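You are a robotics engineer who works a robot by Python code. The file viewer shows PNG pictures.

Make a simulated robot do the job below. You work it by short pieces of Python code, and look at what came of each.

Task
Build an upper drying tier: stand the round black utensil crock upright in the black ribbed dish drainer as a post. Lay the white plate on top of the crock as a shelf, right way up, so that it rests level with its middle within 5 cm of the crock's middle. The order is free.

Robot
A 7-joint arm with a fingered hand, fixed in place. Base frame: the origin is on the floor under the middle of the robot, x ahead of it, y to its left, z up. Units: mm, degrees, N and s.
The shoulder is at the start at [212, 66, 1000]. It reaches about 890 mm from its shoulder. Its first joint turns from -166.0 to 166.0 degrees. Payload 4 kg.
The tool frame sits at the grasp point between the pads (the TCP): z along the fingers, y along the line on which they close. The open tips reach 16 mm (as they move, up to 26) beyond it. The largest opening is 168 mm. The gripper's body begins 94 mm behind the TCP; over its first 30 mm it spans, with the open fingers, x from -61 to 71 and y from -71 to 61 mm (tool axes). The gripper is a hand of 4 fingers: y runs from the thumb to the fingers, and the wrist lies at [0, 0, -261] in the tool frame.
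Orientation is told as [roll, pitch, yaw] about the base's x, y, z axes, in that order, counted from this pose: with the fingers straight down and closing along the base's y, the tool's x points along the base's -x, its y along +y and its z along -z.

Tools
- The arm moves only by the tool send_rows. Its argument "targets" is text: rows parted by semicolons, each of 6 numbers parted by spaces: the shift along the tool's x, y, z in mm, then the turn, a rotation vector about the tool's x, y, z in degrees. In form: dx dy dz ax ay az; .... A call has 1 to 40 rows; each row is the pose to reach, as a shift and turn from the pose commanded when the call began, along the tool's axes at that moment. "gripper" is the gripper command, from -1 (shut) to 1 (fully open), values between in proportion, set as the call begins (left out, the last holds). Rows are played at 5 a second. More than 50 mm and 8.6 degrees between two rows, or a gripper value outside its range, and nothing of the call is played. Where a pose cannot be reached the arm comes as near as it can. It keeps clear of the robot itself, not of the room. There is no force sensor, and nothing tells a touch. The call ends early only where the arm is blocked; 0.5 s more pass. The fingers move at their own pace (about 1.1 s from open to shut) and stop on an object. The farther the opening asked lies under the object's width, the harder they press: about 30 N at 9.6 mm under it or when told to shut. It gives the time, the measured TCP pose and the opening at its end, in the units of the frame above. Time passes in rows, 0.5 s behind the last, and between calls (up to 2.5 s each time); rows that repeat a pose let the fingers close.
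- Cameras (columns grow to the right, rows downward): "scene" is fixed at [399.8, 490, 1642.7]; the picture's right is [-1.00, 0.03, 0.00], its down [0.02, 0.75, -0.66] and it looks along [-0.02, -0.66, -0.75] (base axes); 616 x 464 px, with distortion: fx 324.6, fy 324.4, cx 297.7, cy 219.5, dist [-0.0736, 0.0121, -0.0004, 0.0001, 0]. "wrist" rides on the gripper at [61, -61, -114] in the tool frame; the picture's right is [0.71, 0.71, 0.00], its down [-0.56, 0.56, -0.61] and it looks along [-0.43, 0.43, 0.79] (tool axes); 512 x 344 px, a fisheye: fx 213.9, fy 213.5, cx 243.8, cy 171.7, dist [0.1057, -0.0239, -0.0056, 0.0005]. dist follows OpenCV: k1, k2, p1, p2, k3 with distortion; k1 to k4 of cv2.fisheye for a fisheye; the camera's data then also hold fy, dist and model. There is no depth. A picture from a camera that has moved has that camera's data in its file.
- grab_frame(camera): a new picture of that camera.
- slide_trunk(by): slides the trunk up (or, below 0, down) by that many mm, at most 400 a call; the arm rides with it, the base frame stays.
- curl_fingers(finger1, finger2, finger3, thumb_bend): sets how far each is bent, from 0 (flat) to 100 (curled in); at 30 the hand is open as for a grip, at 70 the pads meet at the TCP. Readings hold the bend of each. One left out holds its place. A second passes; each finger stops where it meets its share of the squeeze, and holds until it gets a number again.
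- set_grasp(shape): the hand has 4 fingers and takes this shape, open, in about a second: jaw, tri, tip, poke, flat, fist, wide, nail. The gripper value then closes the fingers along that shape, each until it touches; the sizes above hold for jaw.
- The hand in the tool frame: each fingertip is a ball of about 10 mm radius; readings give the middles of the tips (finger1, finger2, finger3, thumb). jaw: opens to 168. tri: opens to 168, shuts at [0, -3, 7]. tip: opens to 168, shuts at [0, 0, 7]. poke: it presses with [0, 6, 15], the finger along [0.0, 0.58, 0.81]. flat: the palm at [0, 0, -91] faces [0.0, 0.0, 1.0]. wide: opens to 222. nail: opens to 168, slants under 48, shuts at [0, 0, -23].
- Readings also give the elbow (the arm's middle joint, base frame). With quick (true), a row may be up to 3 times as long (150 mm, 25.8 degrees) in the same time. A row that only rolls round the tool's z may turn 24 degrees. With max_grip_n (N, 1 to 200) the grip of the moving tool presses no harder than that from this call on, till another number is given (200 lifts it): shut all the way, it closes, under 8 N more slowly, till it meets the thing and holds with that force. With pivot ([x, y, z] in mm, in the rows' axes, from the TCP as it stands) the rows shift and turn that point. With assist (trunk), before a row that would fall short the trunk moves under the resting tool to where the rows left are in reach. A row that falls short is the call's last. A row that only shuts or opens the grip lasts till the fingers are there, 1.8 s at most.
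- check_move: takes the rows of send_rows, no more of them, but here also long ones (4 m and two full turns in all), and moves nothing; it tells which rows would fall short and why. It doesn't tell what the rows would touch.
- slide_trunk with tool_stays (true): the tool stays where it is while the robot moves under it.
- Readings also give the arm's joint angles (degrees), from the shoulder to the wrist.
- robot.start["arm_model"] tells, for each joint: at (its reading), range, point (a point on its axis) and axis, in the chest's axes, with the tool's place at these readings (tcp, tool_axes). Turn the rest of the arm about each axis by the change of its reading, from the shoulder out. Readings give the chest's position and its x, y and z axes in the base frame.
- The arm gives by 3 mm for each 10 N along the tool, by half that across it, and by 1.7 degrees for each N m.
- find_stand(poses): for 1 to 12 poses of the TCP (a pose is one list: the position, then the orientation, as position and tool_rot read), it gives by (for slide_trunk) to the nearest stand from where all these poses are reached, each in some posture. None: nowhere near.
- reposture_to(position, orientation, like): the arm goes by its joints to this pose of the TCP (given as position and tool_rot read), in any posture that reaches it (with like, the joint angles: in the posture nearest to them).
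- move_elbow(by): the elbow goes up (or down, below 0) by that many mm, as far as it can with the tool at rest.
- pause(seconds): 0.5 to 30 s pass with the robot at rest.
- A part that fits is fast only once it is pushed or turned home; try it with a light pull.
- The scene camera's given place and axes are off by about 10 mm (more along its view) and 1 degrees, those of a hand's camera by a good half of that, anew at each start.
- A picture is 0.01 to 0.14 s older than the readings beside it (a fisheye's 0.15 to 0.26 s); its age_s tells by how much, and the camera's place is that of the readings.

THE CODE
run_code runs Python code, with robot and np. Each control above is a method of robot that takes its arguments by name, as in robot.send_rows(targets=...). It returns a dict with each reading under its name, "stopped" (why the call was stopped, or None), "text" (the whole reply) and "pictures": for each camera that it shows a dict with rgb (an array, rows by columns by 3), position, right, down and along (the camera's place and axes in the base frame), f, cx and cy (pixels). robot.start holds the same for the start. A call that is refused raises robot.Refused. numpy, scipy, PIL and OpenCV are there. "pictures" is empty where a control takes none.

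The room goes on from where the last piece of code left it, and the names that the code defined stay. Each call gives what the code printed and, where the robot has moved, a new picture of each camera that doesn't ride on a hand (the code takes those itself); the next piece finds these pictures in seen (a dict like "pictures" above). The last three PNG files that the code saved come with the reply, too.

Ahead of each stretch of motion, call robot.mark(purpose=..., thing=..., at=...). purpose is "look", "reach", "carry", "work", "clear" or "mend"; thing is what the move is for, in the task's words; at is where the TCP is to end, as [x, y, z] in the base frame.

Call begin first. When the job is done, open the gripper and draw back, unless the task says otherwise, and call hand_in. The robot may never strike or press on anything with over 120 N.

Request:
begin()

```text
The code runs in /workdir/runs/start0.
clock: 0.0
position: [331.8, 289.4, 1230.0]
tool_rot: [0.0, 0.0, 0.0]
finger_gap: 167.7
shape: jaw
bend: [30.0, 30.0, 30.0, 30.0]
fingertips: [[92.9, -0.8, 6.4], [-0.1, 92.9, 7.7], [-92.5, 0.4, 7.2], [-0.1, -92.8, 6.7]]
joint angles: [-23.5, -38.2, -6.7, 73.3, 0.1, 113.4, -28.3]
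elbow: [214.4, 71.9, 1346.3]
trunk travel left (down, up): [-564.0, 26.0]
chest position: [-0.3, -1.0, 1078.5]
chest axes: [[1.0, -0.0004, 0.0], [0.0004, 1.0, -0.0001], [0.0, 0.0001, 1.0]]
at 0 s; pictures: scene
```

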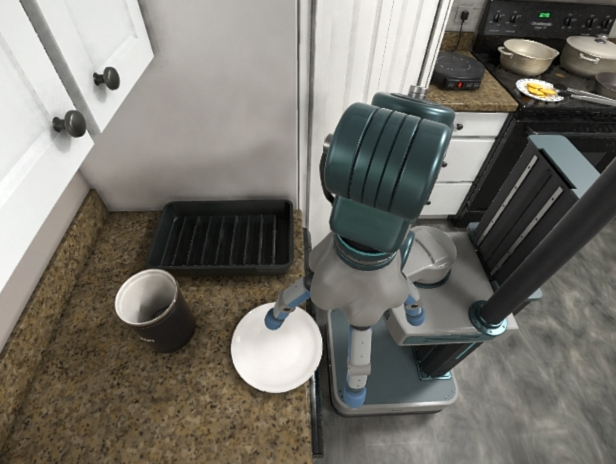

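```python
import json
from PIL import Image
s=robot.start
for k,v in s.items():
    if k!='pictures': print(k, v)
for k,p in s['pictures'].items():
    print(k,{a:b for a,b in p.items() if a!='rgb'})
w=robot.grab_frame(camera='wrist')
print(w.keys())
p=w['pictures']['wrist']; print({a:b for a,b in p.items() if a!='rgb'})
W0=p; S0=s['pictures']['scene']
Image.fromarray(p['rgb']).resize((1536,1032),Image.LANCZOS).save('w0.png')
Image.fromarray(S0['rgb']).resize((1848,1392),Image.LANCZOS).save('s0.png')
```

```text
stopped None
text clock: 0.0
position: [331.8, 289.4, 1230.0]
tool_rot: [0.0, 0.0, 0.0]
finger_gap: 167.7
shape: jaw
bend: [30.0, 30.0, 30.0, 30.0]
fingertips: [[92.9, -0.8, 6.4], [-0.1, 92.9, 7.7], [-92.5, 0.4, 7.2], [-0.1, -92.8, 6.7]]
joint angles: [-23.5, -38.2, -6.7, 73.3, 0.1, 113.4, -28.3]
elbow: [214.4, 71.9, 1346.3]
trunk travel left (down, up): [-564.0, 26.0]
chest position: [-0.3, -1.0, 1078.5]
chest axes: [[1.0, -0.0004, 0.0], [0.0004, 1.0, -0.0001], [0.0, 0.0001, 1.0]]
clock 0.0
position [331.8, 289.4, 1230.0]
tool_rot [0.0, 0.0, 0.0]
finger_gap 167.7
shape jaw
bend [30.0, 30.0, 30.0, 30.0]
fingertips [[92.9, -0.8, 6.4], [-0.1, 92.9, 7.7], [-92.5, 0.4, 7.2], [-0.1, -92.8, 6.7]]
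joint angles [-23.5, -38.2, -6.7, 73.3, 0.1, 113.4, -28.3]
elbow [214.4, 71.9, 1346.3]
trunk travel left (down, up) [-564.0, 26.0]
chest position [-0.3, -1.0, 1078.5]
chest axes [[1.0, -0.0004, 0.0], [0.0004, 1.0, -0.0001], [0.0, 0.0001, 1.0]]
arm_model {'at': [-23.51, -38.19, -6.72, 73.31, 0.06, 113.41, -28.33], 'range': [[-164.0, 164.0], [-135.0, 135.0], [-84.0, 118.0], [2.0, 147.0], [-84.0, 84.0], [-115.0, 115.0], [-172.0, 172.0]], 'point': [[60.0, -0.1, -159.7], [212.2, 66.1, -79.7], [212.2, 66.1, 0.1], [214.6, 70.5, 264.8], [299.8, 228.8, 381.8], [332.5, 289.3, 411.6], [332.5, 289.3, 341.6]], 'axis': [[0.0, 0.0001, -1.0], [0.0, 0.0001, -1.0], [-0.8805, 0.474, 0.0001], [-0.8805, 0.474, 0.0001], [0.1883, 0.3499, -0.9176], [-0.8801, 0.4748, 0.0004], [-0.0003, 0.0004, -1.0]], 'slides': [False, False, False, False, False, False, False], 'tcp': [332.4, 289.4, 150.8], 'tool_axes': [[-1.0, 0.0004, 0.0003], [0.0004, 1.0, 0.0004], [-0.0003, 0.0004, -1.0]]}
scene {'position': array([ 399.8,  490. , 1642.7]), 'right': array([-0.9996,  0.027 ,  0.    ]), 'down': array([ 0.0202,  0.7477, -0.6638]), 'along': array([-0.0179, -0.6635, -0.7479]), 'f': 324.6, 'cx': 297.7, 'cy': 219.5, 'fy': 324.4, 'dist': array([-0.0736,  0.0121, -0.0004,  0.0001,  0.    ]), 'model': 'radial', 'age_s': 0.076}
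wrist {'position': array([ 273. ,  229.1, 1345.1]), 'right': array([-0.7071,  0.7072,  0.001 ]), 'down': array([0.5588, 0.5578, 0.6138]), 'along': array([ 0.4335,  0.4345, -0.7895]), 'f': 213.9, 'cx': 243.8, 'cy': 171.7, 'fy': 213.5, 'dist': array([ 0.1057, -0.0239, -0.0056,  0.0005]), 'model': 'fisheye', 'age_s': 0.226}
dict_keys(['stopped', 'text', 'taken', 'pictures'])
{'position': array([ 273. ,  229.1, 1345.1]), 'right': array([-0.7071,  0.7072,  0.001 ]), 'down': array([0.5588, 0.5578, 0.6138]), 'along': array([ 0.4335,  0.4345, -0.7895]), 'f': 213.9, 'cx': 243.8, 'cy': 171.7, 'fy': 213.5, 'dist': array([ 0.1057, -0.0239, -0.0056,  0.0005]), 'model': 'fisheye', 'age_s': 0.226}
at 0 s; pictures: w0.png, s0.png
```

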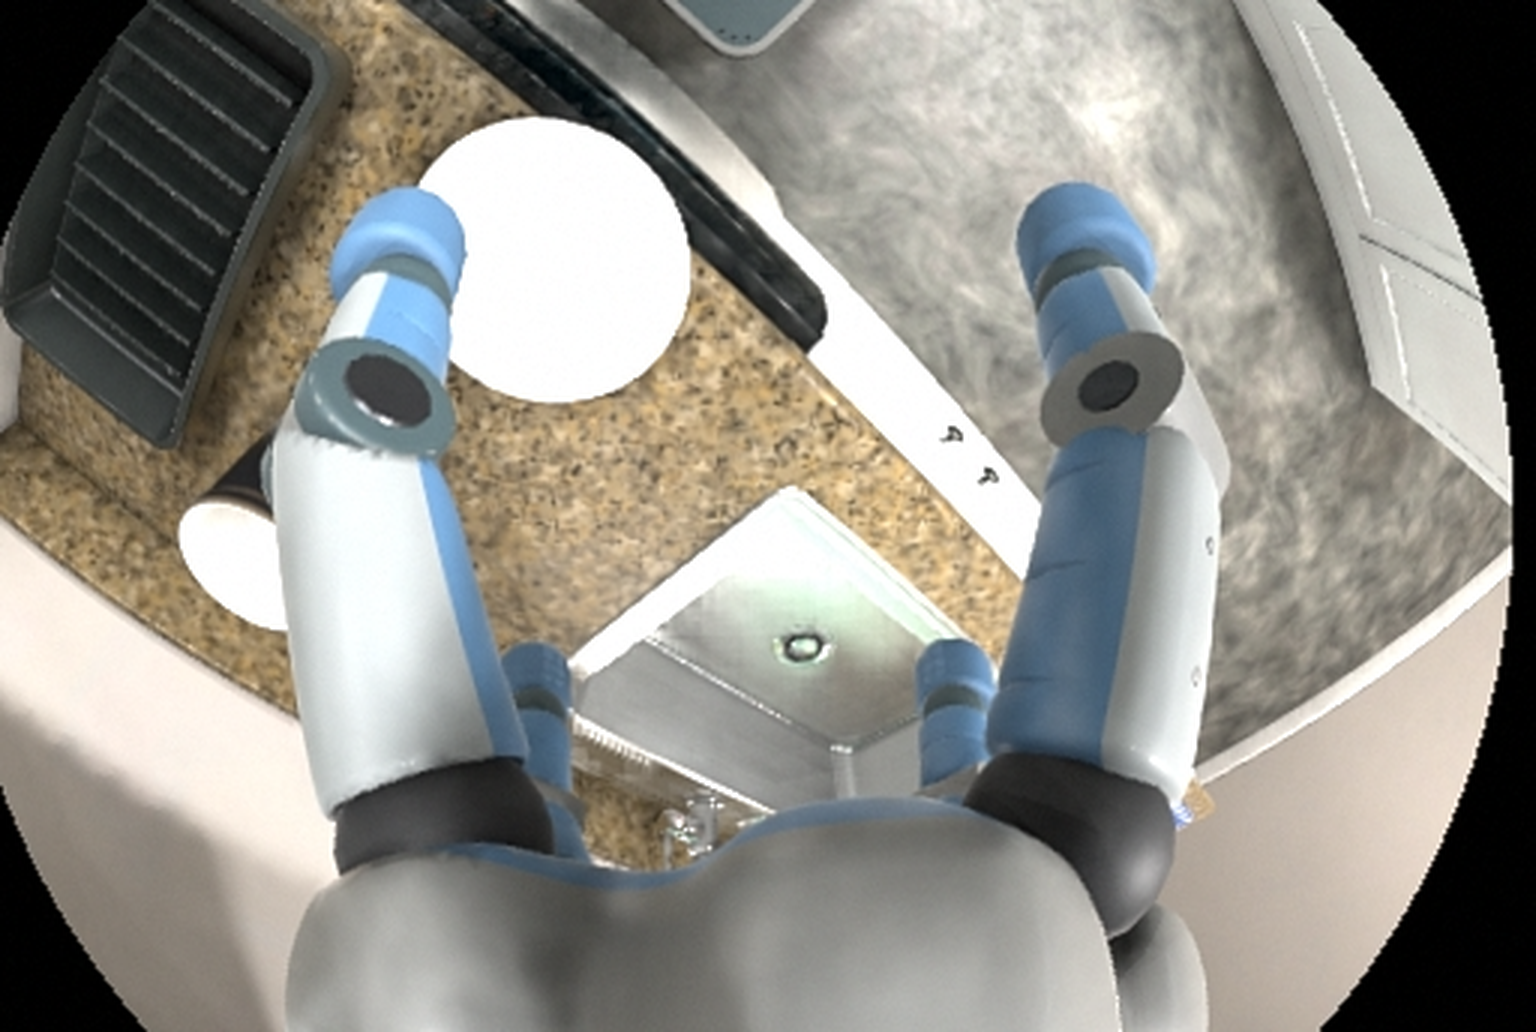

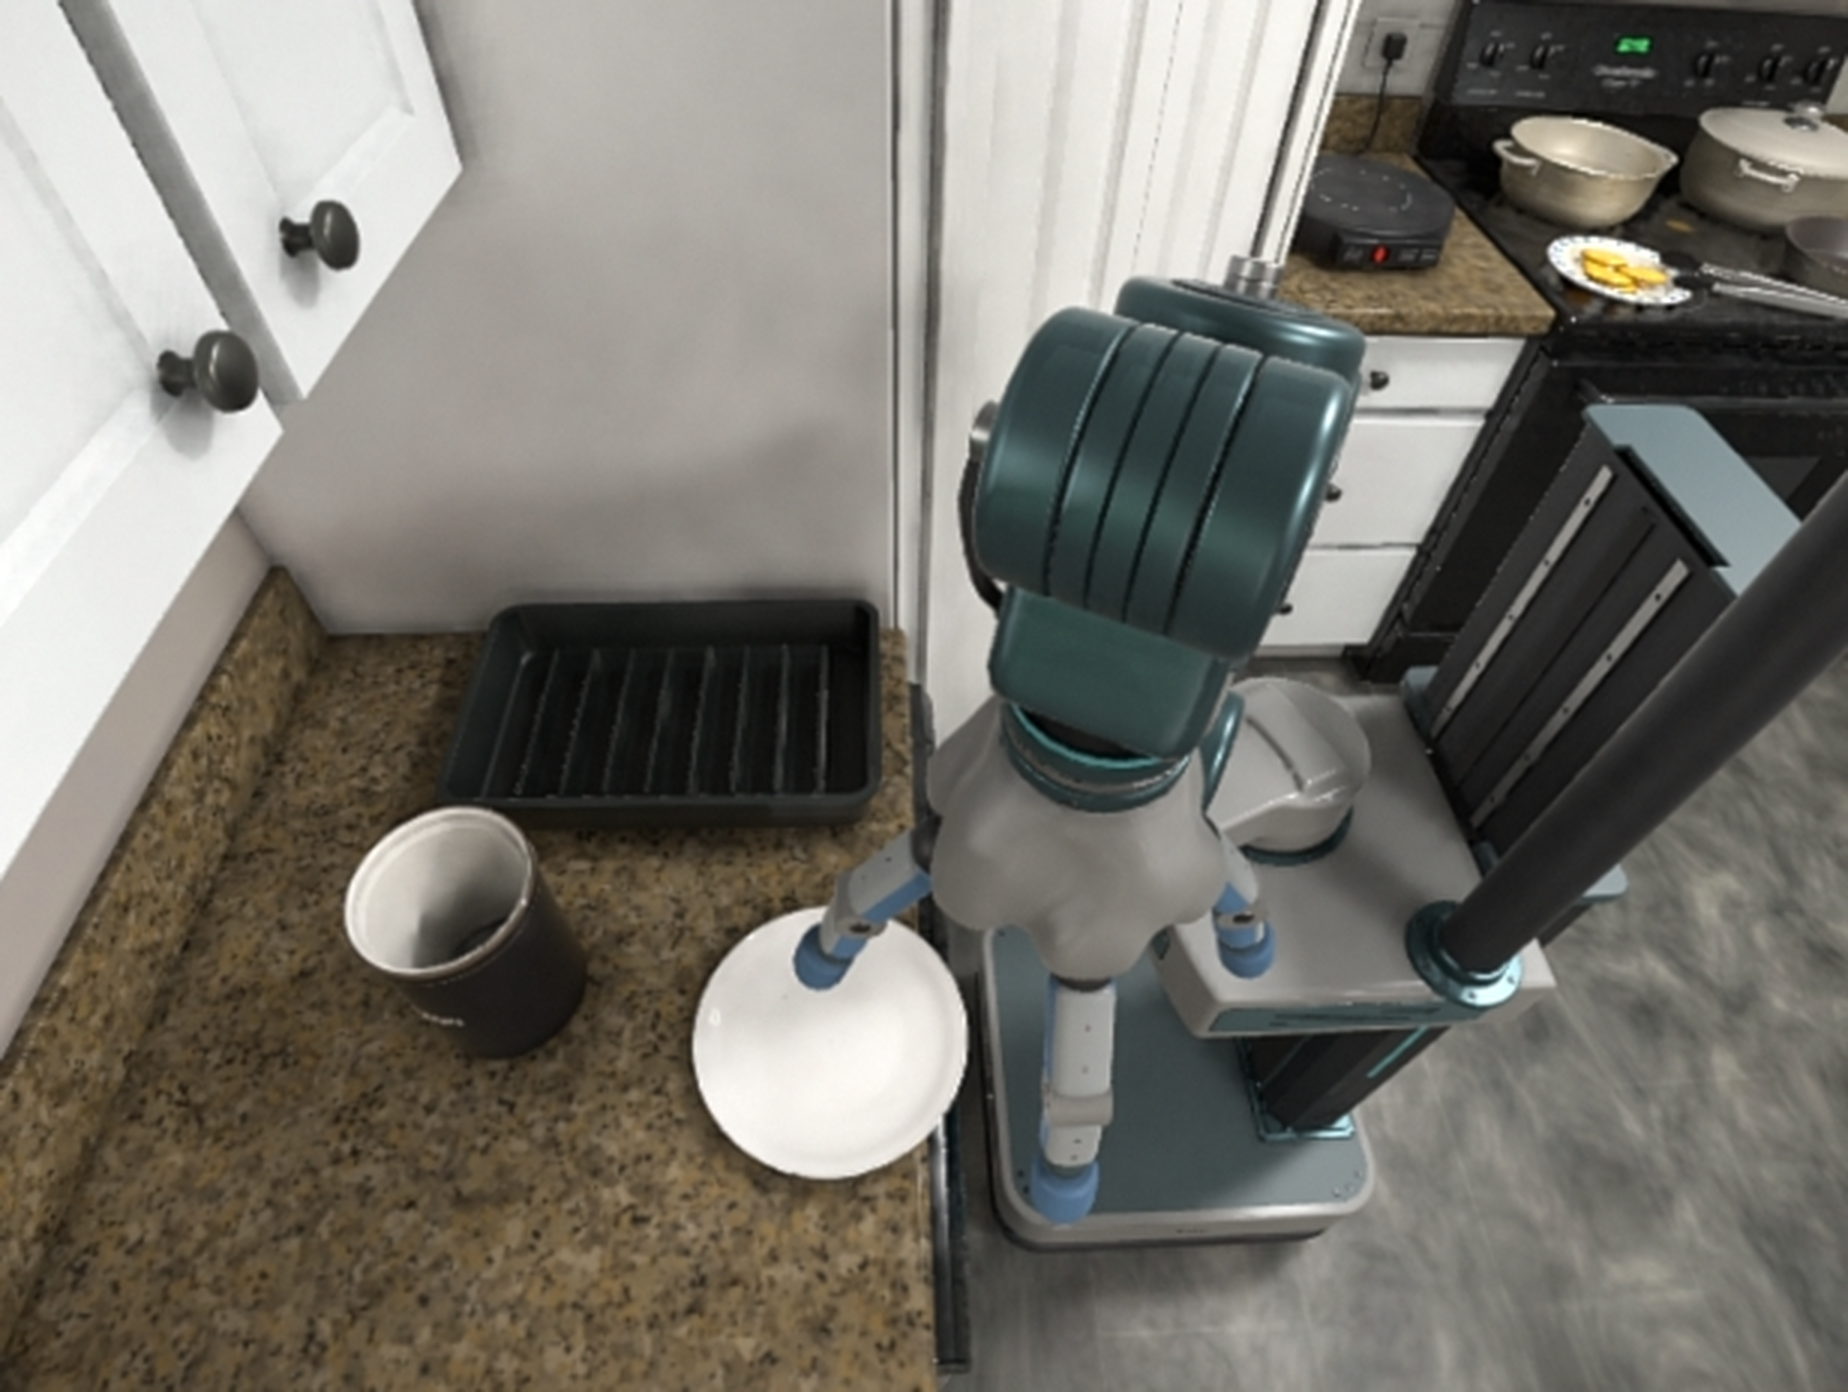

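```python
import cv2
from scipy.spatial.transform import Rotation as Rot
from scipy.optimize import least_squares
def cam_R(p): return np.array([p['right'],p['down'],p['along']],float)
def K(p): return np.array([[p['f'],0,p['cx']],[0,p['fy'],p['cy']],[0,0,1.]])
def proj(p,P):
    P=np.atleast_2d(np.array(P,float)); c=(P-p['position'])@cam_R(p).T
    if p['model']=='fisheye':
        r=np.hypot(c[:,0],c[:,1]); th=np.arctan2(r,c[:,2]); k=p['dist']
        td=th*(1+k[0]*th**2+k[1]*th**4+k[2]*th**6+k[3]*th**8); s=td/np.maximum(r,1e-9)
        return np.c_[p['f']*c[:,0]*s+p['cx'],p['fy']*c[:,1]*s+p['cy']]
    uv,_=cv2.projectPoints(c.reshape(-1,1,3),np.zeros(3),np.zeros(3),K(p),np.array(p['dist'],float))
    return uv.reshape(-1,2)
def ray(p,uv):
    uv=np.atleast_2d(np.array(uv,float))
    if p['model']=='fisheye':
        x=(uv[:,0]-p['cx'])/p['f']; y=(uv[:,1]-p['cy'])/p['fy']; td=np.hypot(x,y); th=td.copy(); k=p['dist']
        for _ in range(30):
            f=th*(1+k[0]*th**2+k[1]*th**4+k[2]*th**6+k[3]*th**8)-td
            df=1+3*k[0]*th**2+5*k[1]*th**4+7*k[2]*th**6+9*k[3]*th**8
            th-=f/df
        s=np.sin(th)/np.maximum(td,1e-9); c=np.c_[x*s,y*s,np.cos(th)]
    else:
        n=cv2.undistortPointsIter(uv.reshape(-1,1,2),K(p),np.array(p['dist'],float),None,None,(3,50,1e-9)).reshape(-1,2); c=np.c_[n,np.ones(len(n))]
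    d=c@cam_R(p); return d/np.linalg.norm(d,axis=1)[:,None]
def onz(p,uv,z):
    d=ray(p,uv); t=(z-p['position'][2])/d[:,2]; return p['position']+d*t[:,None]
def tri(obs):
    A=np.zeros((3,3)); b=np.zeros(3)
    for p,uv in obs:
        d=ray(p,uv)[0]; M=np.eye(3)-np.outer(d,d); A+=M; b+=M@p['position']
    X=np.linalg.solve(A,b); return X,[np.round(proj(p,X)[0]-uv,1) for p,uv in obs]
def avg(cam,n=6):
    ps=[robot.grab_frame(camera=cam)['pictures'][cam] for _ in range(n)]
    p=dict(ps[-1]); p['rgb']=np.mean([q['rgb'] for q in ps],0).astype(np.uint8); return p
def crop(p,box,name,s=6,gamma=1.0,pts=None,grid=20):
    x0,y0,x1,y1=box
    im=(255*(p['rgb'][y0:y1,x0:x1]/255.)**gamma).astype(np.uint8)
    im=cv2.resize(im,None,fx=s,fy=s,interpolation=cv2.INTER_CUBIC)
    f=lambda u,v:(int(round((u-x0+.5)*s-.5)),int(round((v-y0+.5)*s-.5)))
    if grid:
        for u in range((x0//grid+1)*grid,x1,grid):
            a=f(u,y0); cv2.line(im,(a[0],0),(a[0],8),(255,255,0),1); cv2.putText(im,str(u),(a[0]-12,22),0,0.45,(255,255,0),1)
        for v in range((y0//grid+1)*grid,y1,grid):
            a=f(x0,v); cv2.line(im,(0,a[1]),(8,a[1]),(255,255,0),1); cv2.putText(im,str(v),(10,a[1]+4),0,0.45,(255,255,0),1)
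    if pts is not None:
        cols=[(255,0,0),(0,255,0),(0,160,255),(255,0,255),(255,255,0)]
        for i,pp in enumerate(pts):
            for u,v in np.atleast_2d(pp):
                if np.isfinite(u) and abs(u)<5000 and abs(v)<5000: cv2.circle(im,f(u,v),2,cols[i%5],-1)
    Image.fromarray(im).save(name)
S0=avg('scene'); W0=avg('wrist')
crop(S0,(100,180,340,410),'a.png',s=6,gamma=0.6)
crop(W0,(0,0,290,230),'b.png',s=5,gamma=0.8)
```

```text
at 0 s; pictures: a.png, b.png
```

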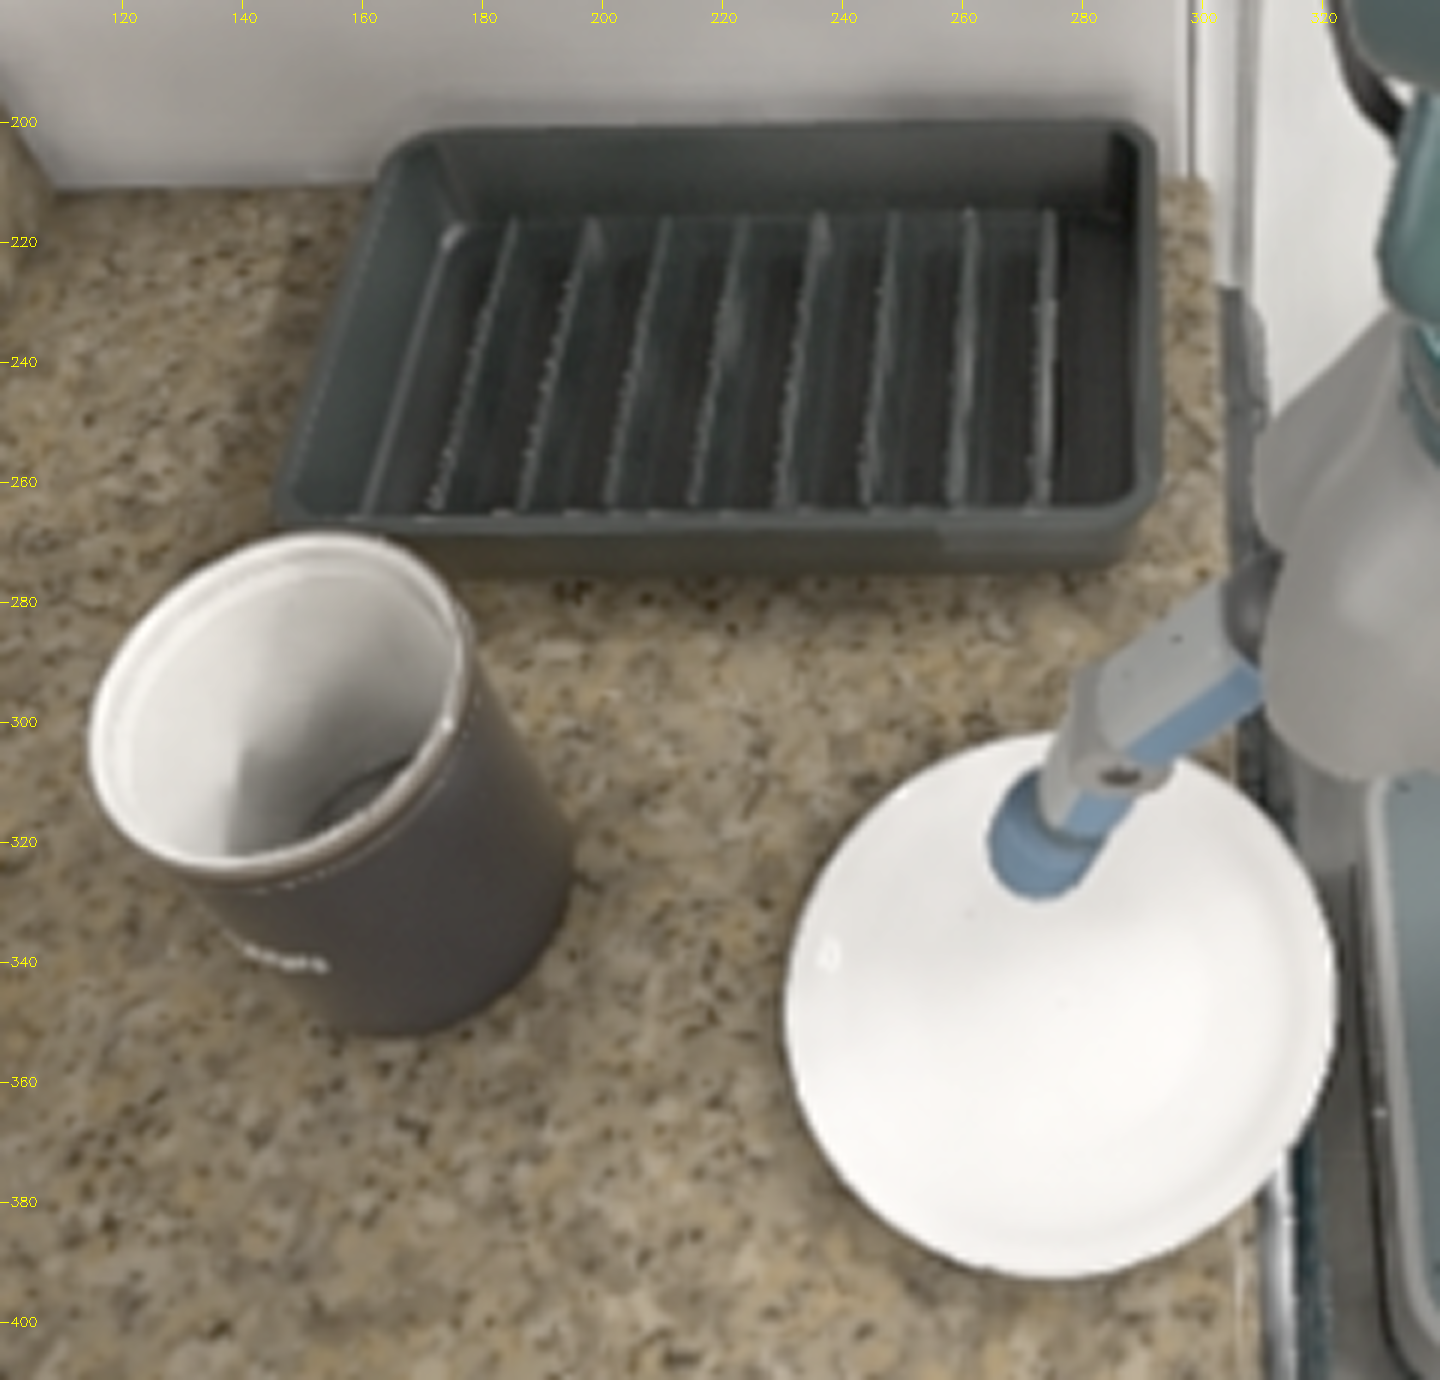

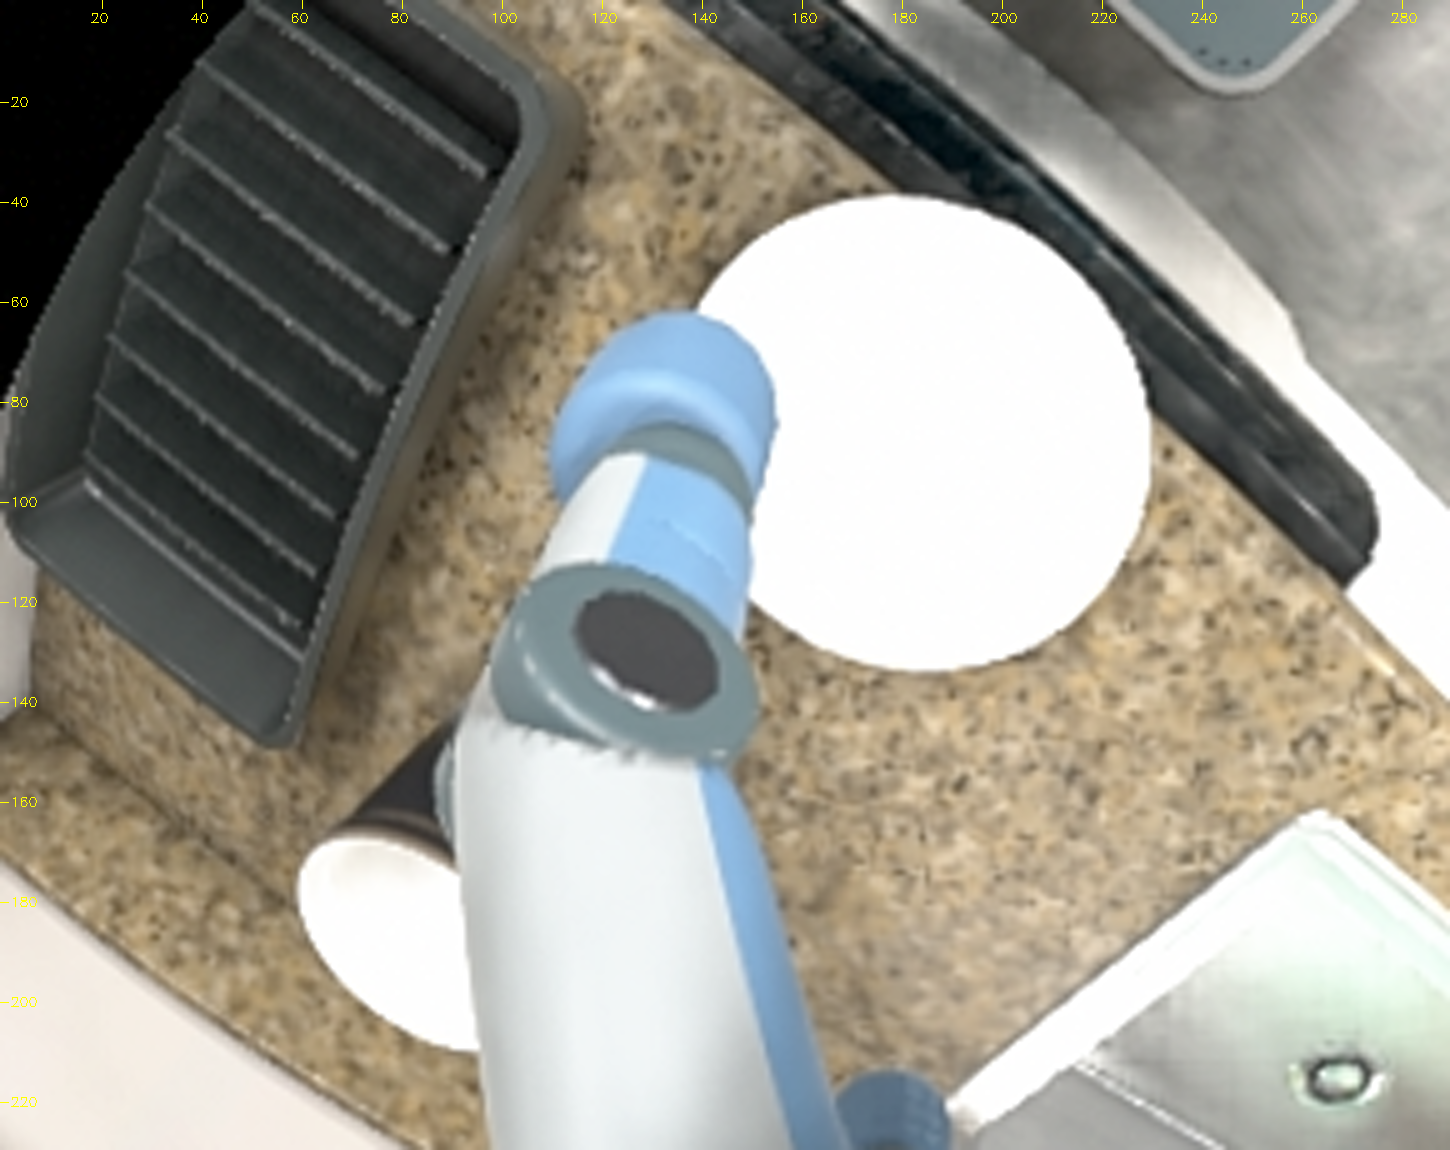

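```python
from scipy.ndimage import map_coordinates
def edge_pts(p,c,r0,r1,angs,thr=None):
    g=p['rgb'].astype(float).min(2); out=[]
    for a in angs:
        rs=np.arange(r0,r1,0.1); u=c[0]+rs*np.cos(np.radians(a)); v=c[1]+rs*np.sin(np.radians(a))
        val=map_coordinates(g,[v,u],order=1)
        d=val[10:]-val[:-10]; i=np.argmin(d)+5
        out.append([u[i],v[i]])
    return np.array(out)
eS=edge_pts(S0,(276,347),38,52,list(range(-55,250,6)))
eW=edge_pts(W0,(183,86),38,56,list(range(-140,130,6)))
def circ(c,r,n=720):
    t=np.linspace(0,2*np.pi,n); return np.c_[c[0]+r*np.cos(t),c[1]+r*np.sin(t),np.full(n,c[2])]
def cres(p,e,c,r):
    P=onz(p,e,c[2]); return np.hypot(P[:,0]-c[0],P[:,1]-c[1])-r
def fitc(obs,x0):
    f=lambda x:np.concatenate([cres(p,e,x[:3],x[3]) for p,e in obs])
    r=least_squares(f,x0,loss='soft_l1'); return r.x, np.sqrt(np.mean(r.fun**2))
print('plate',fitc([(S0,eS),(W0,eW)],[450,200,930,105]))
for z in (900,920,940,960):
    for p,e in ((S0,eS),(W0,eW)):
        r=least_squares(lambda x:cres(p,e,[x[0],x[1],z],x[2]),[450,200,100]); print(z,r.x.round(1),np.std(r.fun).round(2))
cS=np.array([(91,745),(110,675),(160,610),(240,555),(320,533),(390,543),(445,590),(470,650),(452,725),(395,800),(310,855),(230,872),(160,860),(108,810)])/6+[100,180]-0.42
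cW=np.array([(297,885),(310,855),(345,837),(400,842),(445,862),(305,925),(340,985),(400,1030),(460,1050)])/5-0.4
print('crock',fitc([(S0,cS),(W0,cW)],[700,200,1080,60]))
for z in (1040,1060,1080,1100):
    for p,e in ((S0,cS),(W0,cW)):
        r=least_squares(lambda x:cres(p,e,[x[0],x[1],z],x[2]),[700,200,60]); print(z,r.x.round(1),np.std(r.fun).round(2))
a=lambda u,v:np.array([u/6+100-.42,v/6+180-.42]); b=lambda u,v:np.array([u/5-.4,v/5-.4])
print('drainer corner far/back inner floor',tri([(S0,a(455,232)),(W0,b(90,485))]))
print('drainer rim corner back near',tri([(S0,a(277,520)),(W0,b(280,745))]))
print('drainer rim corner front near',tri([(S0,a(1150,517)),(W0,b(545,100))]))
print('drainer rim corner back far',tri([(S0,a(400,143)),(W0,b(10,525))]))
print('counter corner', tri([(S0,a(55,190)),(W0,b(33,700))]))
```

```text
plate (array([441.96264722, 223.93023675, 934.41219141,  98.6826415 ]), np.float64(2.715844428435584))
900 [441.4 211.5 105.7] 1.81
900 [457.4 222.6 106. ] 0.43
920 [440.2 219.  102.9] 1.76
920 [449.1 222.9 101.2] 0.41
940 [439.1 226.5 100. ] 1.71
940 [440.8 223.2  96.5] 0.39
960 [438.  234.   97.2] 1.67
960 [432.5 223.5  91.7] 0.37
crock (array([ 691.49937792,  176.65795889, 1070.82622548,   61.07089484]), np.float64(2.53181747302514))
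1040 [707.3 158.4  65.1] 0.76
1040 [737.  176.5  67.7] 1.28
1060 [697.1 169.4  63. ] 0.73
1060 [706.6 179.9  63.3] 1.2
1080 [686.9 180.4  60.8] 0.71
1080 [676.2 183.4  58.8] 1.11
1100 [676.7 191.4  58.6] 0.68
1100 [645.8 186.8  54.4] 1.03
drainer corner far/back inner floor (array([ 740.48124136, -140.74974168,  936.99060181]), [array([0.1, 2.5]), array([-2.5, -0.3])])
drainer rim corner back near (array([764.2243408 ,  45.04874392, 970.5641205 ]), [array([0.4, 1.9]), array([-1.8,  0.1])])
drainer rim corner front near (array([404.04026363,  53.64944265, 984.75849131]), [array([-0.2, -0.4]), array([0.7, 0.1])])
drainer rim corner back far (array([ 761.47363291, -162.67768247,  976.62290796]), [array([-0. ,  2.7]), array([-2.6, -0.3])])
counter corner (array([ 965.09899064, -186.08172045,  921.27260597]), [array([0.2, 3.3]), array([-2.8, -0.1])])
at 0 s; pictures: none, as the robot has not moved
```

```python
def onplane(p,uv,ax,val):
    d=ray(p,uv); t=(val-p['position'][ax])/d[:,ax]; return p['position']+d*t[:,None]
c3=lambda u,v:np.array([u/3-.33,v/3-.33])
print('cab corner', onplane(S0,[c3(462,168)],1,-186))
for z in (1330,1350,1370,1400): print(z,onz(S0,[c3(462,168),c3(303,398),c3(283,432),c3(0,880)],z).round())
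print('finger3', onplane(S0,[a(1042,840),a(1120,772),a(1260,610)],1,289.4).round())
print('finger2', onplane(S0,[c3(1063,1190),c3(1078,1110),c3(1085,980)],0,331.8).round())
print('counter edge',onz(S0,[c3(905,632),c3(915,850),c3(928,1200),c3(936,1380)],918).round())
print('counter edge W',onz(W0,[b(665,0),b(900,190),b(1155,415),b(1345,590)],918).round())
tips=np.array(s['fingertips'])*[-1,1,-1]+s['position']
print(tips, proj(S0,tips), proj(W0,tips))
crop(S0,(200,200,460,440),'a.png',s=5,pts=[proj(S0,tips),eS,proj(S0,circ([441,224,938],99,60))])
crop(W0,(0,0,512,344),'b.png',s=3,pts=[proj(W0,tips),eW])
```

```text
cab corner [[ 672.48155178 -186.         1388.03141377]]
1330 [[ 735. -340. 1330.]
 [ 734.   -2. 1330.]
 [ 733.   32. 1330.]
 [ 732.  315. 1330.]]
1350 [[ 713. -287. 1350.]
 [ 713.   29. 1350.]
 [ 711.   61. 1350.]
 [ 711.  326. 1350.]]
1370 [[ 692. -234. 1370.]
 [ 692.   61. 1370.]
 [ 690.   90. 1370.]
 [ 690.  337. 1370.]]
1400 [[ 660. -154. 1400.]
 [ 659.  108. 1400.]
 [ 658.  134. 1400.]
 [ 658.  354. 1400.]]
finger3 [[ 430.  289. 1201.]
 [ 410.  289. 1236.]
 [ 380.  289. 1305.]]
finger2 [[ 332.  401. 1230.]
 [ 332.  386. 1283.]
 [ 332.  357. 1328.]]
counter edge [[ 370. -190.  918.]
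 [ 371.   64.  918.]
 [ 373.  337.  918.]
 [ 373.  441.  918.]]
counter edge W [[369.  40. 918.]
 [369. 158. 918.]
 [368. 288. 918.]
 [366. 398. 918.]]
[[ 238.9  288.6 1223.6]
 [ 331.9  382.3 1222.3]
 [ 424.3  289.8 1222.8]
 [ 331.9  196.6 1223.3]] [[408.23193647 307.87141077]
 [351.06745162 381.29990657]
 [276.11122578 312.98556381]
 [335.8141005  256.12494485]] [[358.73492745  66.74937382]
 [316.26883635 218.41438843]
 [173.63509718 218.9902063 ]
 [131.22728158  67.6286095 ]]
at 0 s; pictures: a.png, b.png
```

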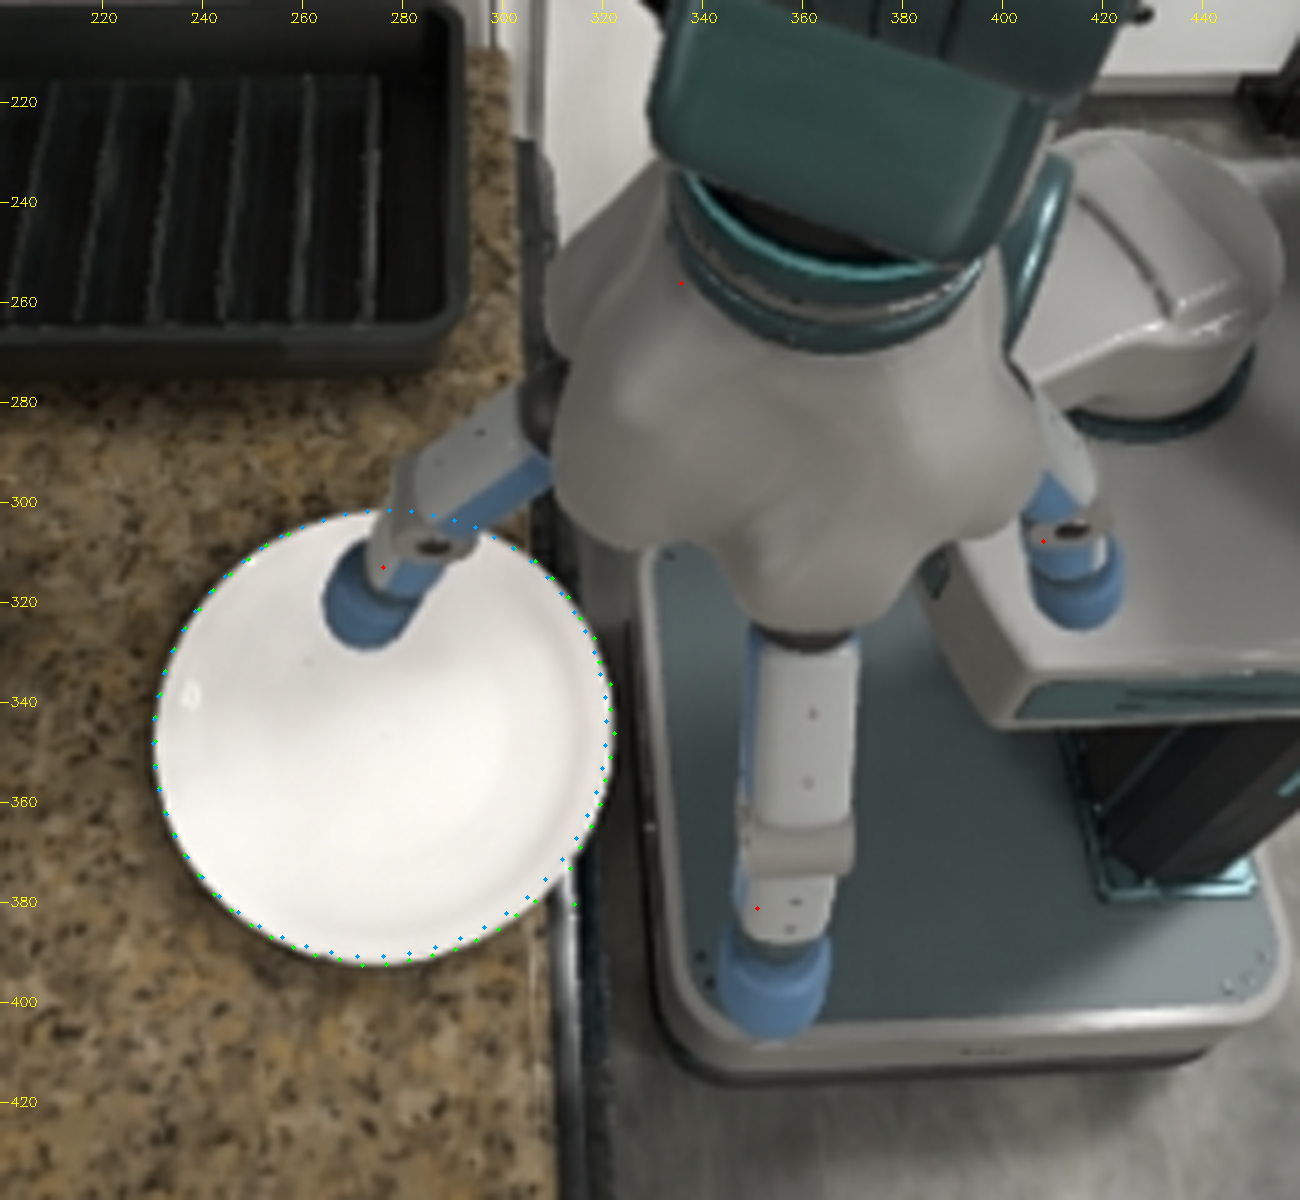

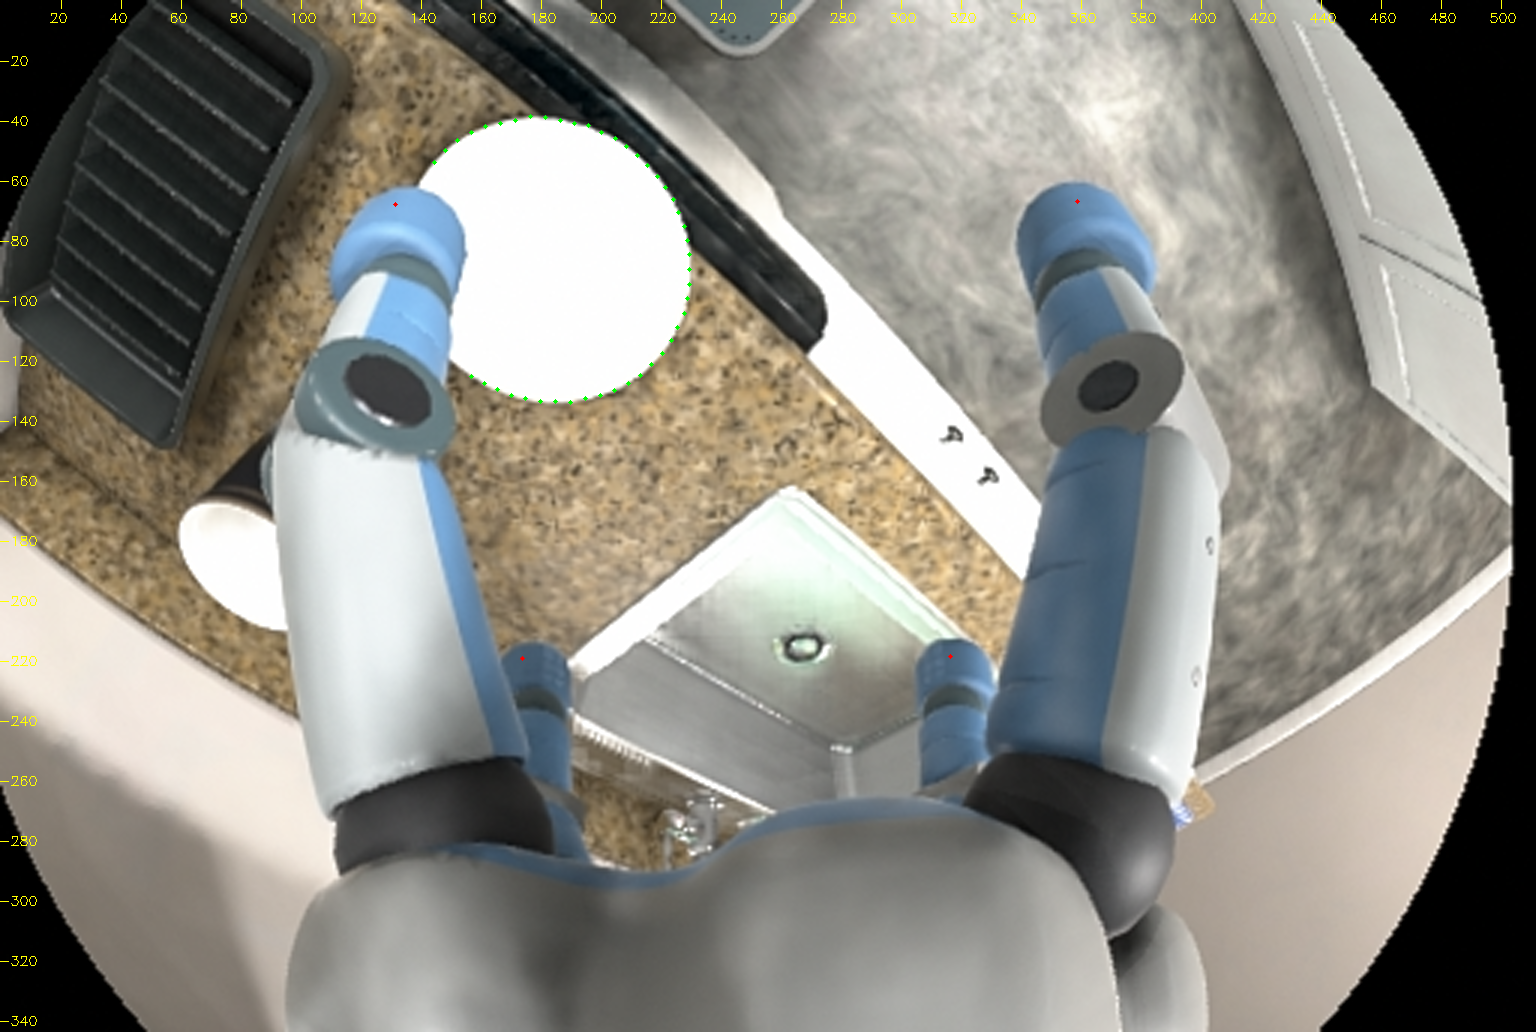

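```python
def ortho(p,z,xr=(330,1000),yr=(-220,520),res=1.5):
    xs=np.arange(xr[0],xr[1],res); ys=np.arange(yr[0],yr[1],res)
    X,Y=np.meshgrid(xs,ys); P=np.c_[X.ravel(),Y.ravel(),np.full(X.size,z)]
    uv=proj(p,P).reshape(*X.shape,2).astype(np.float32)
    return cv2.remap(p['rgb'],uv[...,0],uv[...,1],cv2.INTER_CUBIC),xs,ys
oS,xs,ys=ortho(S0,918); oW,_,_=ortho(W0,918)
Image.fromarray(np.hstack([oS,oW])).resize((oS.shape[1]*4,oS.shape[0]*2),Image.LANCZOS).save('a.png')
def matchplane(p,q,z,h=16,sr=16,step=14,thr=0.6,**kw):
    A,xs,ys=ortho(p,z,**kw); B,_,_=ortho(q,z,**kw)
    def hp(I):
        g=cv2.cvtColor(I,cv2.COLOR_RGB2GRAY).astype(np.float32); g=np.log(g+10)
        return cv2.GaussianBlur(g,(0,0),1.0)-cv2.GaussianBlur(g,(0,0),5)
    def gran(I):
        I=cv2.GaussianBlur(I,(0,0),2).astype(float); return ((I[...,0]-I[...,2])/(I.sum(2)+1)>0.05)&(I.sum(2)>90)
    a_,b_=hp(A),hp(B); ma,mb=gran(A),gran(B); out=[]; res=xs[1]-xs[0]
    for i in range(h+sr,A.shape[0]-h-sr,step):
        for j in range(h+sr,A.shape[1]-h-sr,step):
            if ma[i-h:i+h+1,j-h:j+h+1].mean()<0.97: continue
            r=cv2.matchTemplate(b_[i-h-sr:i+h+sr+1,j-h-sr:j+h+sr+1],a_[i-h:i+h+1,j-h:j+h+1],cv2.TM_CCOEFF_NORMED)
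            k=np.unravel_index(np.argmax(r),r.shape)
            if r[k]<thr or min(k)==0 or max(k)==2*sr: continue
            sub=lambda m,c,n:0.5*(m-n)/(m-2*c+n)
            dy=k[0]-sr+sub(r[k[0]-1,k[1]],r[k],r[k[0]+1,k[1]]); dx=k[1]-sr+sub(r[k[0],k[1]-1],r[k],r[k[0],k[1]+1])
            ii,jj=int(i+dy),int(j+dx)
            if mb[ii-h:ii+h+1,jj-h:jj+h+1].mean()<0.95: continue
            P=[xs[j],ys[i],z]; Q=[xs[j]+dx*res,ys[i]+dy*res,z]
            out.append(np.r_[proj(p,P)[0],proj(q,Q)[0],r[k],P[:2],dx*res,dy*res])
    return np.array(out)
M0=matchplane(S0,W0,918,thr=0.5)
np.set_printoptions(suppress=True,linewidth=150)
print(len(M0)); print(M0[:,4:].round(2))
```

```text
123
[[   0.92  882.   -172.     -7.93   20.59]
 [   0.92  903.   -172.     -8.83   20.7 ]
 [   0.91  924.   -172.     -9.6    20.77]
 [   0.89  945.   -172.     -9.98   21.69]
 [   0.92  882.   -151.     -8.13   19.67]
 [   0.92  903.   -151.     -8.64   19.89]
 [   0.88  924.   -151.     -9.21   20.18]
 [   0.85  945.   -151.     -9.8    21.25]
 [   0.9   882.   -130.     -8.04   19.18]
 [   0.93  903.   -130.     -8.65   19.32]
 [   0.9   924.   -130.     -9.36   19.49]
 [   0.87  945.   -130.     -9.52   19.93]
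 [   0.86  882.   -109.     -7.6    18.42]
 [   0.91  903.   -109.     -9.51   18.44]
 [   0.92  924.   -109.    -10.14   18.54]
 [   0.86  945.   -109.    -10.39   18.93]
 [   0.85  882.    -88.     -7.55   17.26]
 [   0.91  903.    -88.     -9.62   17.36]
 [   0.93  924.    -88.    -10.13   17.64]
 [   0.93  945.    -88.    -10.46   17.92]
 [   0.88  882.    -67.     -8.42   15.95]
 [   0.92  903.    -67.     -9.3    16.11]
 [   0.91  924.    -67.     -9.75   16.56]
 [   0.89  945.    -67.    -10.68   16.85]
 [   0.91  882.    -46.     -8.74   14.98]
 [   0.9   903.    -46.     -9.18   15.22]
 [   0.86  924.    -46.    -10.46   15.87]
 [   0.88  945.    -46.    -11.41   16.4 ]
 [   0.89  882.    -25.     -8.53   14.16]
 [   0.9   903.    -25.     -9.2    14.56]
 [   0.87  924.    -25.    -10.66   15.27]
 [   0.88  945.    -25.    -11.7    16.  ]
 [   0.91  882.     -4.     -8.47   13.4 ]
 [   0.9   903.     -4.     -9.59   13.47]
 [   0.88  924.     -4.    -10.49   13.87]
 [   0.88  945.     -4.    -11.2    14.9 ]
 [   0.73  861.     17.     -8.29   12.55]
 [   0.92  882.     17.     -8.79   12.31]
 [   0.89  903.     17.     -9.88   12.4 ]
 [   0.84  924.     17.    -10.55   12.4 ]
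 [   0.83  945.     17.    -10.53   12.77]
 [   0.56  882.     38.     -9.51   11.1 ]
 [   0.91  588.     80.     -0.55    5.26]
 [   0.93  609.     80.     -1.17    5.57]
 [   0.94  630.     80.     -1.88    6.02]
 [   0.86  651.     80.     -2.41    6.51]
 [   0.95  588.    269.     -2.82   -1.67]
 [   0.75  567.    290.     -2.14   -2.71]
 [   0.93  588.    290.     -3.18   -2.46]
 [   0.93  609.    290.     -3.98   -1.95]
 [   0.95  630.    290.     -4.46   -1.64]
 [   0.93  567.    311.     -2.8    -3.53]
 [   0.94  588.    311.     -3.58   -3.37]
 [   0.95  609.    311.     -4.04   -2.92]
 [   0.94  630.    311.     -4.52   -2.56]
 [   0.91  651.    311.     -4.96   -2.05]
 [   0.55  504.    332.    -15.98   12.17]
 [   0.64  525.    332.     -1.46   -4.36]
 [   0.93  546.    332.     -2.52   -4.6 ]
 [   0.96  567.    332.     -3.24   -4.37]
 [   0.93  588.    332.     -3.77   -4.16]
 [   0.92  609.    332.     -4.12   -3.55]
 [   0.93  630.    332.     -4.59   -3.32]
 [   0.93  651.    332.     -5.07   -2.92]
 [   0.93  672.    332.     -6.1    -2.57]
 [   0.92  399.    353.      1.49   -7.57]
 [   0.8   420.    353.      0.94   -6.84]
 [   0.67  441.    353.      0.53   -5.17]
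 [   0.67  462.    353.     -0.17   -4.74]
 [   0.71  483.    353.     -0.49   -5.2 ]
 [   0.82  504.    353.     -1.4    -5.44]
 [   0.93  525.    353.     -2.12   -5.58]
 [   0.93  546.    353.     -2.75   -5.14]
 [   0.95  567.    353.     -3.28   -4.8 ]
 [   0.95  588.    353.     -3.94   -4.68]
 [   0.93  609.    353.     -4.7    -4.3 ]
 [   0.9   630.    353.     -5.16   -3.94]
 [   0.87  651.    353.     -5.1    -3.53]
 [   0.92  672.    353.     -6.16   -2.99]
 [   0.91  693.    353.     -7.01   -2.77]
 [   0.93  399.    374.      1.23   -8.37]
 [   0.94  420.    374.      0.73   -7.98]
 [   0.96  441.    374.      0.25   -7.84]
 [   0.96  462.    374.     -0.42   -7.47]
 [   0.96  483.    374.     -1.25   -6.97]
 [   0.94  504.    374.     -1.78   -6.6 ]
 [   0.95  525.    374.     -2.19   -6.2 ]
 [   0.95  546.    374.     -2.73   -6.  ]
 [   0.91  567.    374.     -3.58   -5.5 ]
 [   0.91  588.    374.     -4.42   -5.31]
 [   0.92  609.    374.     -4.89   -4.97]
 [   0.91  630.    374.     -5.31   -4.84]
 [   0.88  651.    374.     -5.71   -4.46]
 [   0.84  672.    374.     -6.85   -3.93]
 [   0.9   693.    374.     -7.32   -3.64]
 [   0.9   714.    374.     -7.66   -3.4 ]
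 [   0.89  399.    395.      0.97   -9.13]
 [   0.95  420.    395.      0.38   -8.73]
 [   0.95  441.    395.     -0.03   -8.36]
 [   0.93  462.    395.     -0.64   -8.01]
 [   0.96  483.    395.     -1.52   -7.41]
 [   0.94  504.    395.     -2.17   -7.06]
 [   0.95  525.    395.     -2.79   -7.05]
 [   0.94  546.    395.     -3.26   -6.83]
 [   0.94  567.    395.     -3.89   -6.29]
 [   0.94  588.    395.     -4.39   -5.96]
 [   0.9   609.    395.     -5.06   -5.54]
 [   0.89  630.    395.     -5.56   -5.04]
 [   0.87  651.    395.     -6.11   -4.89]
 [   0.87  672.    395.     -7.07   -4.64]
 [   0.91  693.    395.     -7.65   -4.26]
 [   0.89  714.    395.     -8.23   -3.85]
 [   0.85  735.    395.     -8.81   -4.11]
 [   0.69  399.    416.      0.85   -9.63]
 [   0.61  420.    416.      0.03   -8.88]
 [   0.57  441.    416.     -0.55   -8.16]
 [   0.59  462.    416.     -1.41   -7.87]
 [   0.56  567.    416.     -4.17   -5.78]
 [   0.52  588.    416.     -4.72   -6.27]
 [   0.55  693.    416.     -7.32   -3.74]
 [   0.51  714.    416.     -8.32   -4.2 ]
 [   0.52  735.    416.     -8.8    -4.33]
 [   0.69  756.    416.     -9.35   -3.58]]
at 0 s; pictures: a.png
```

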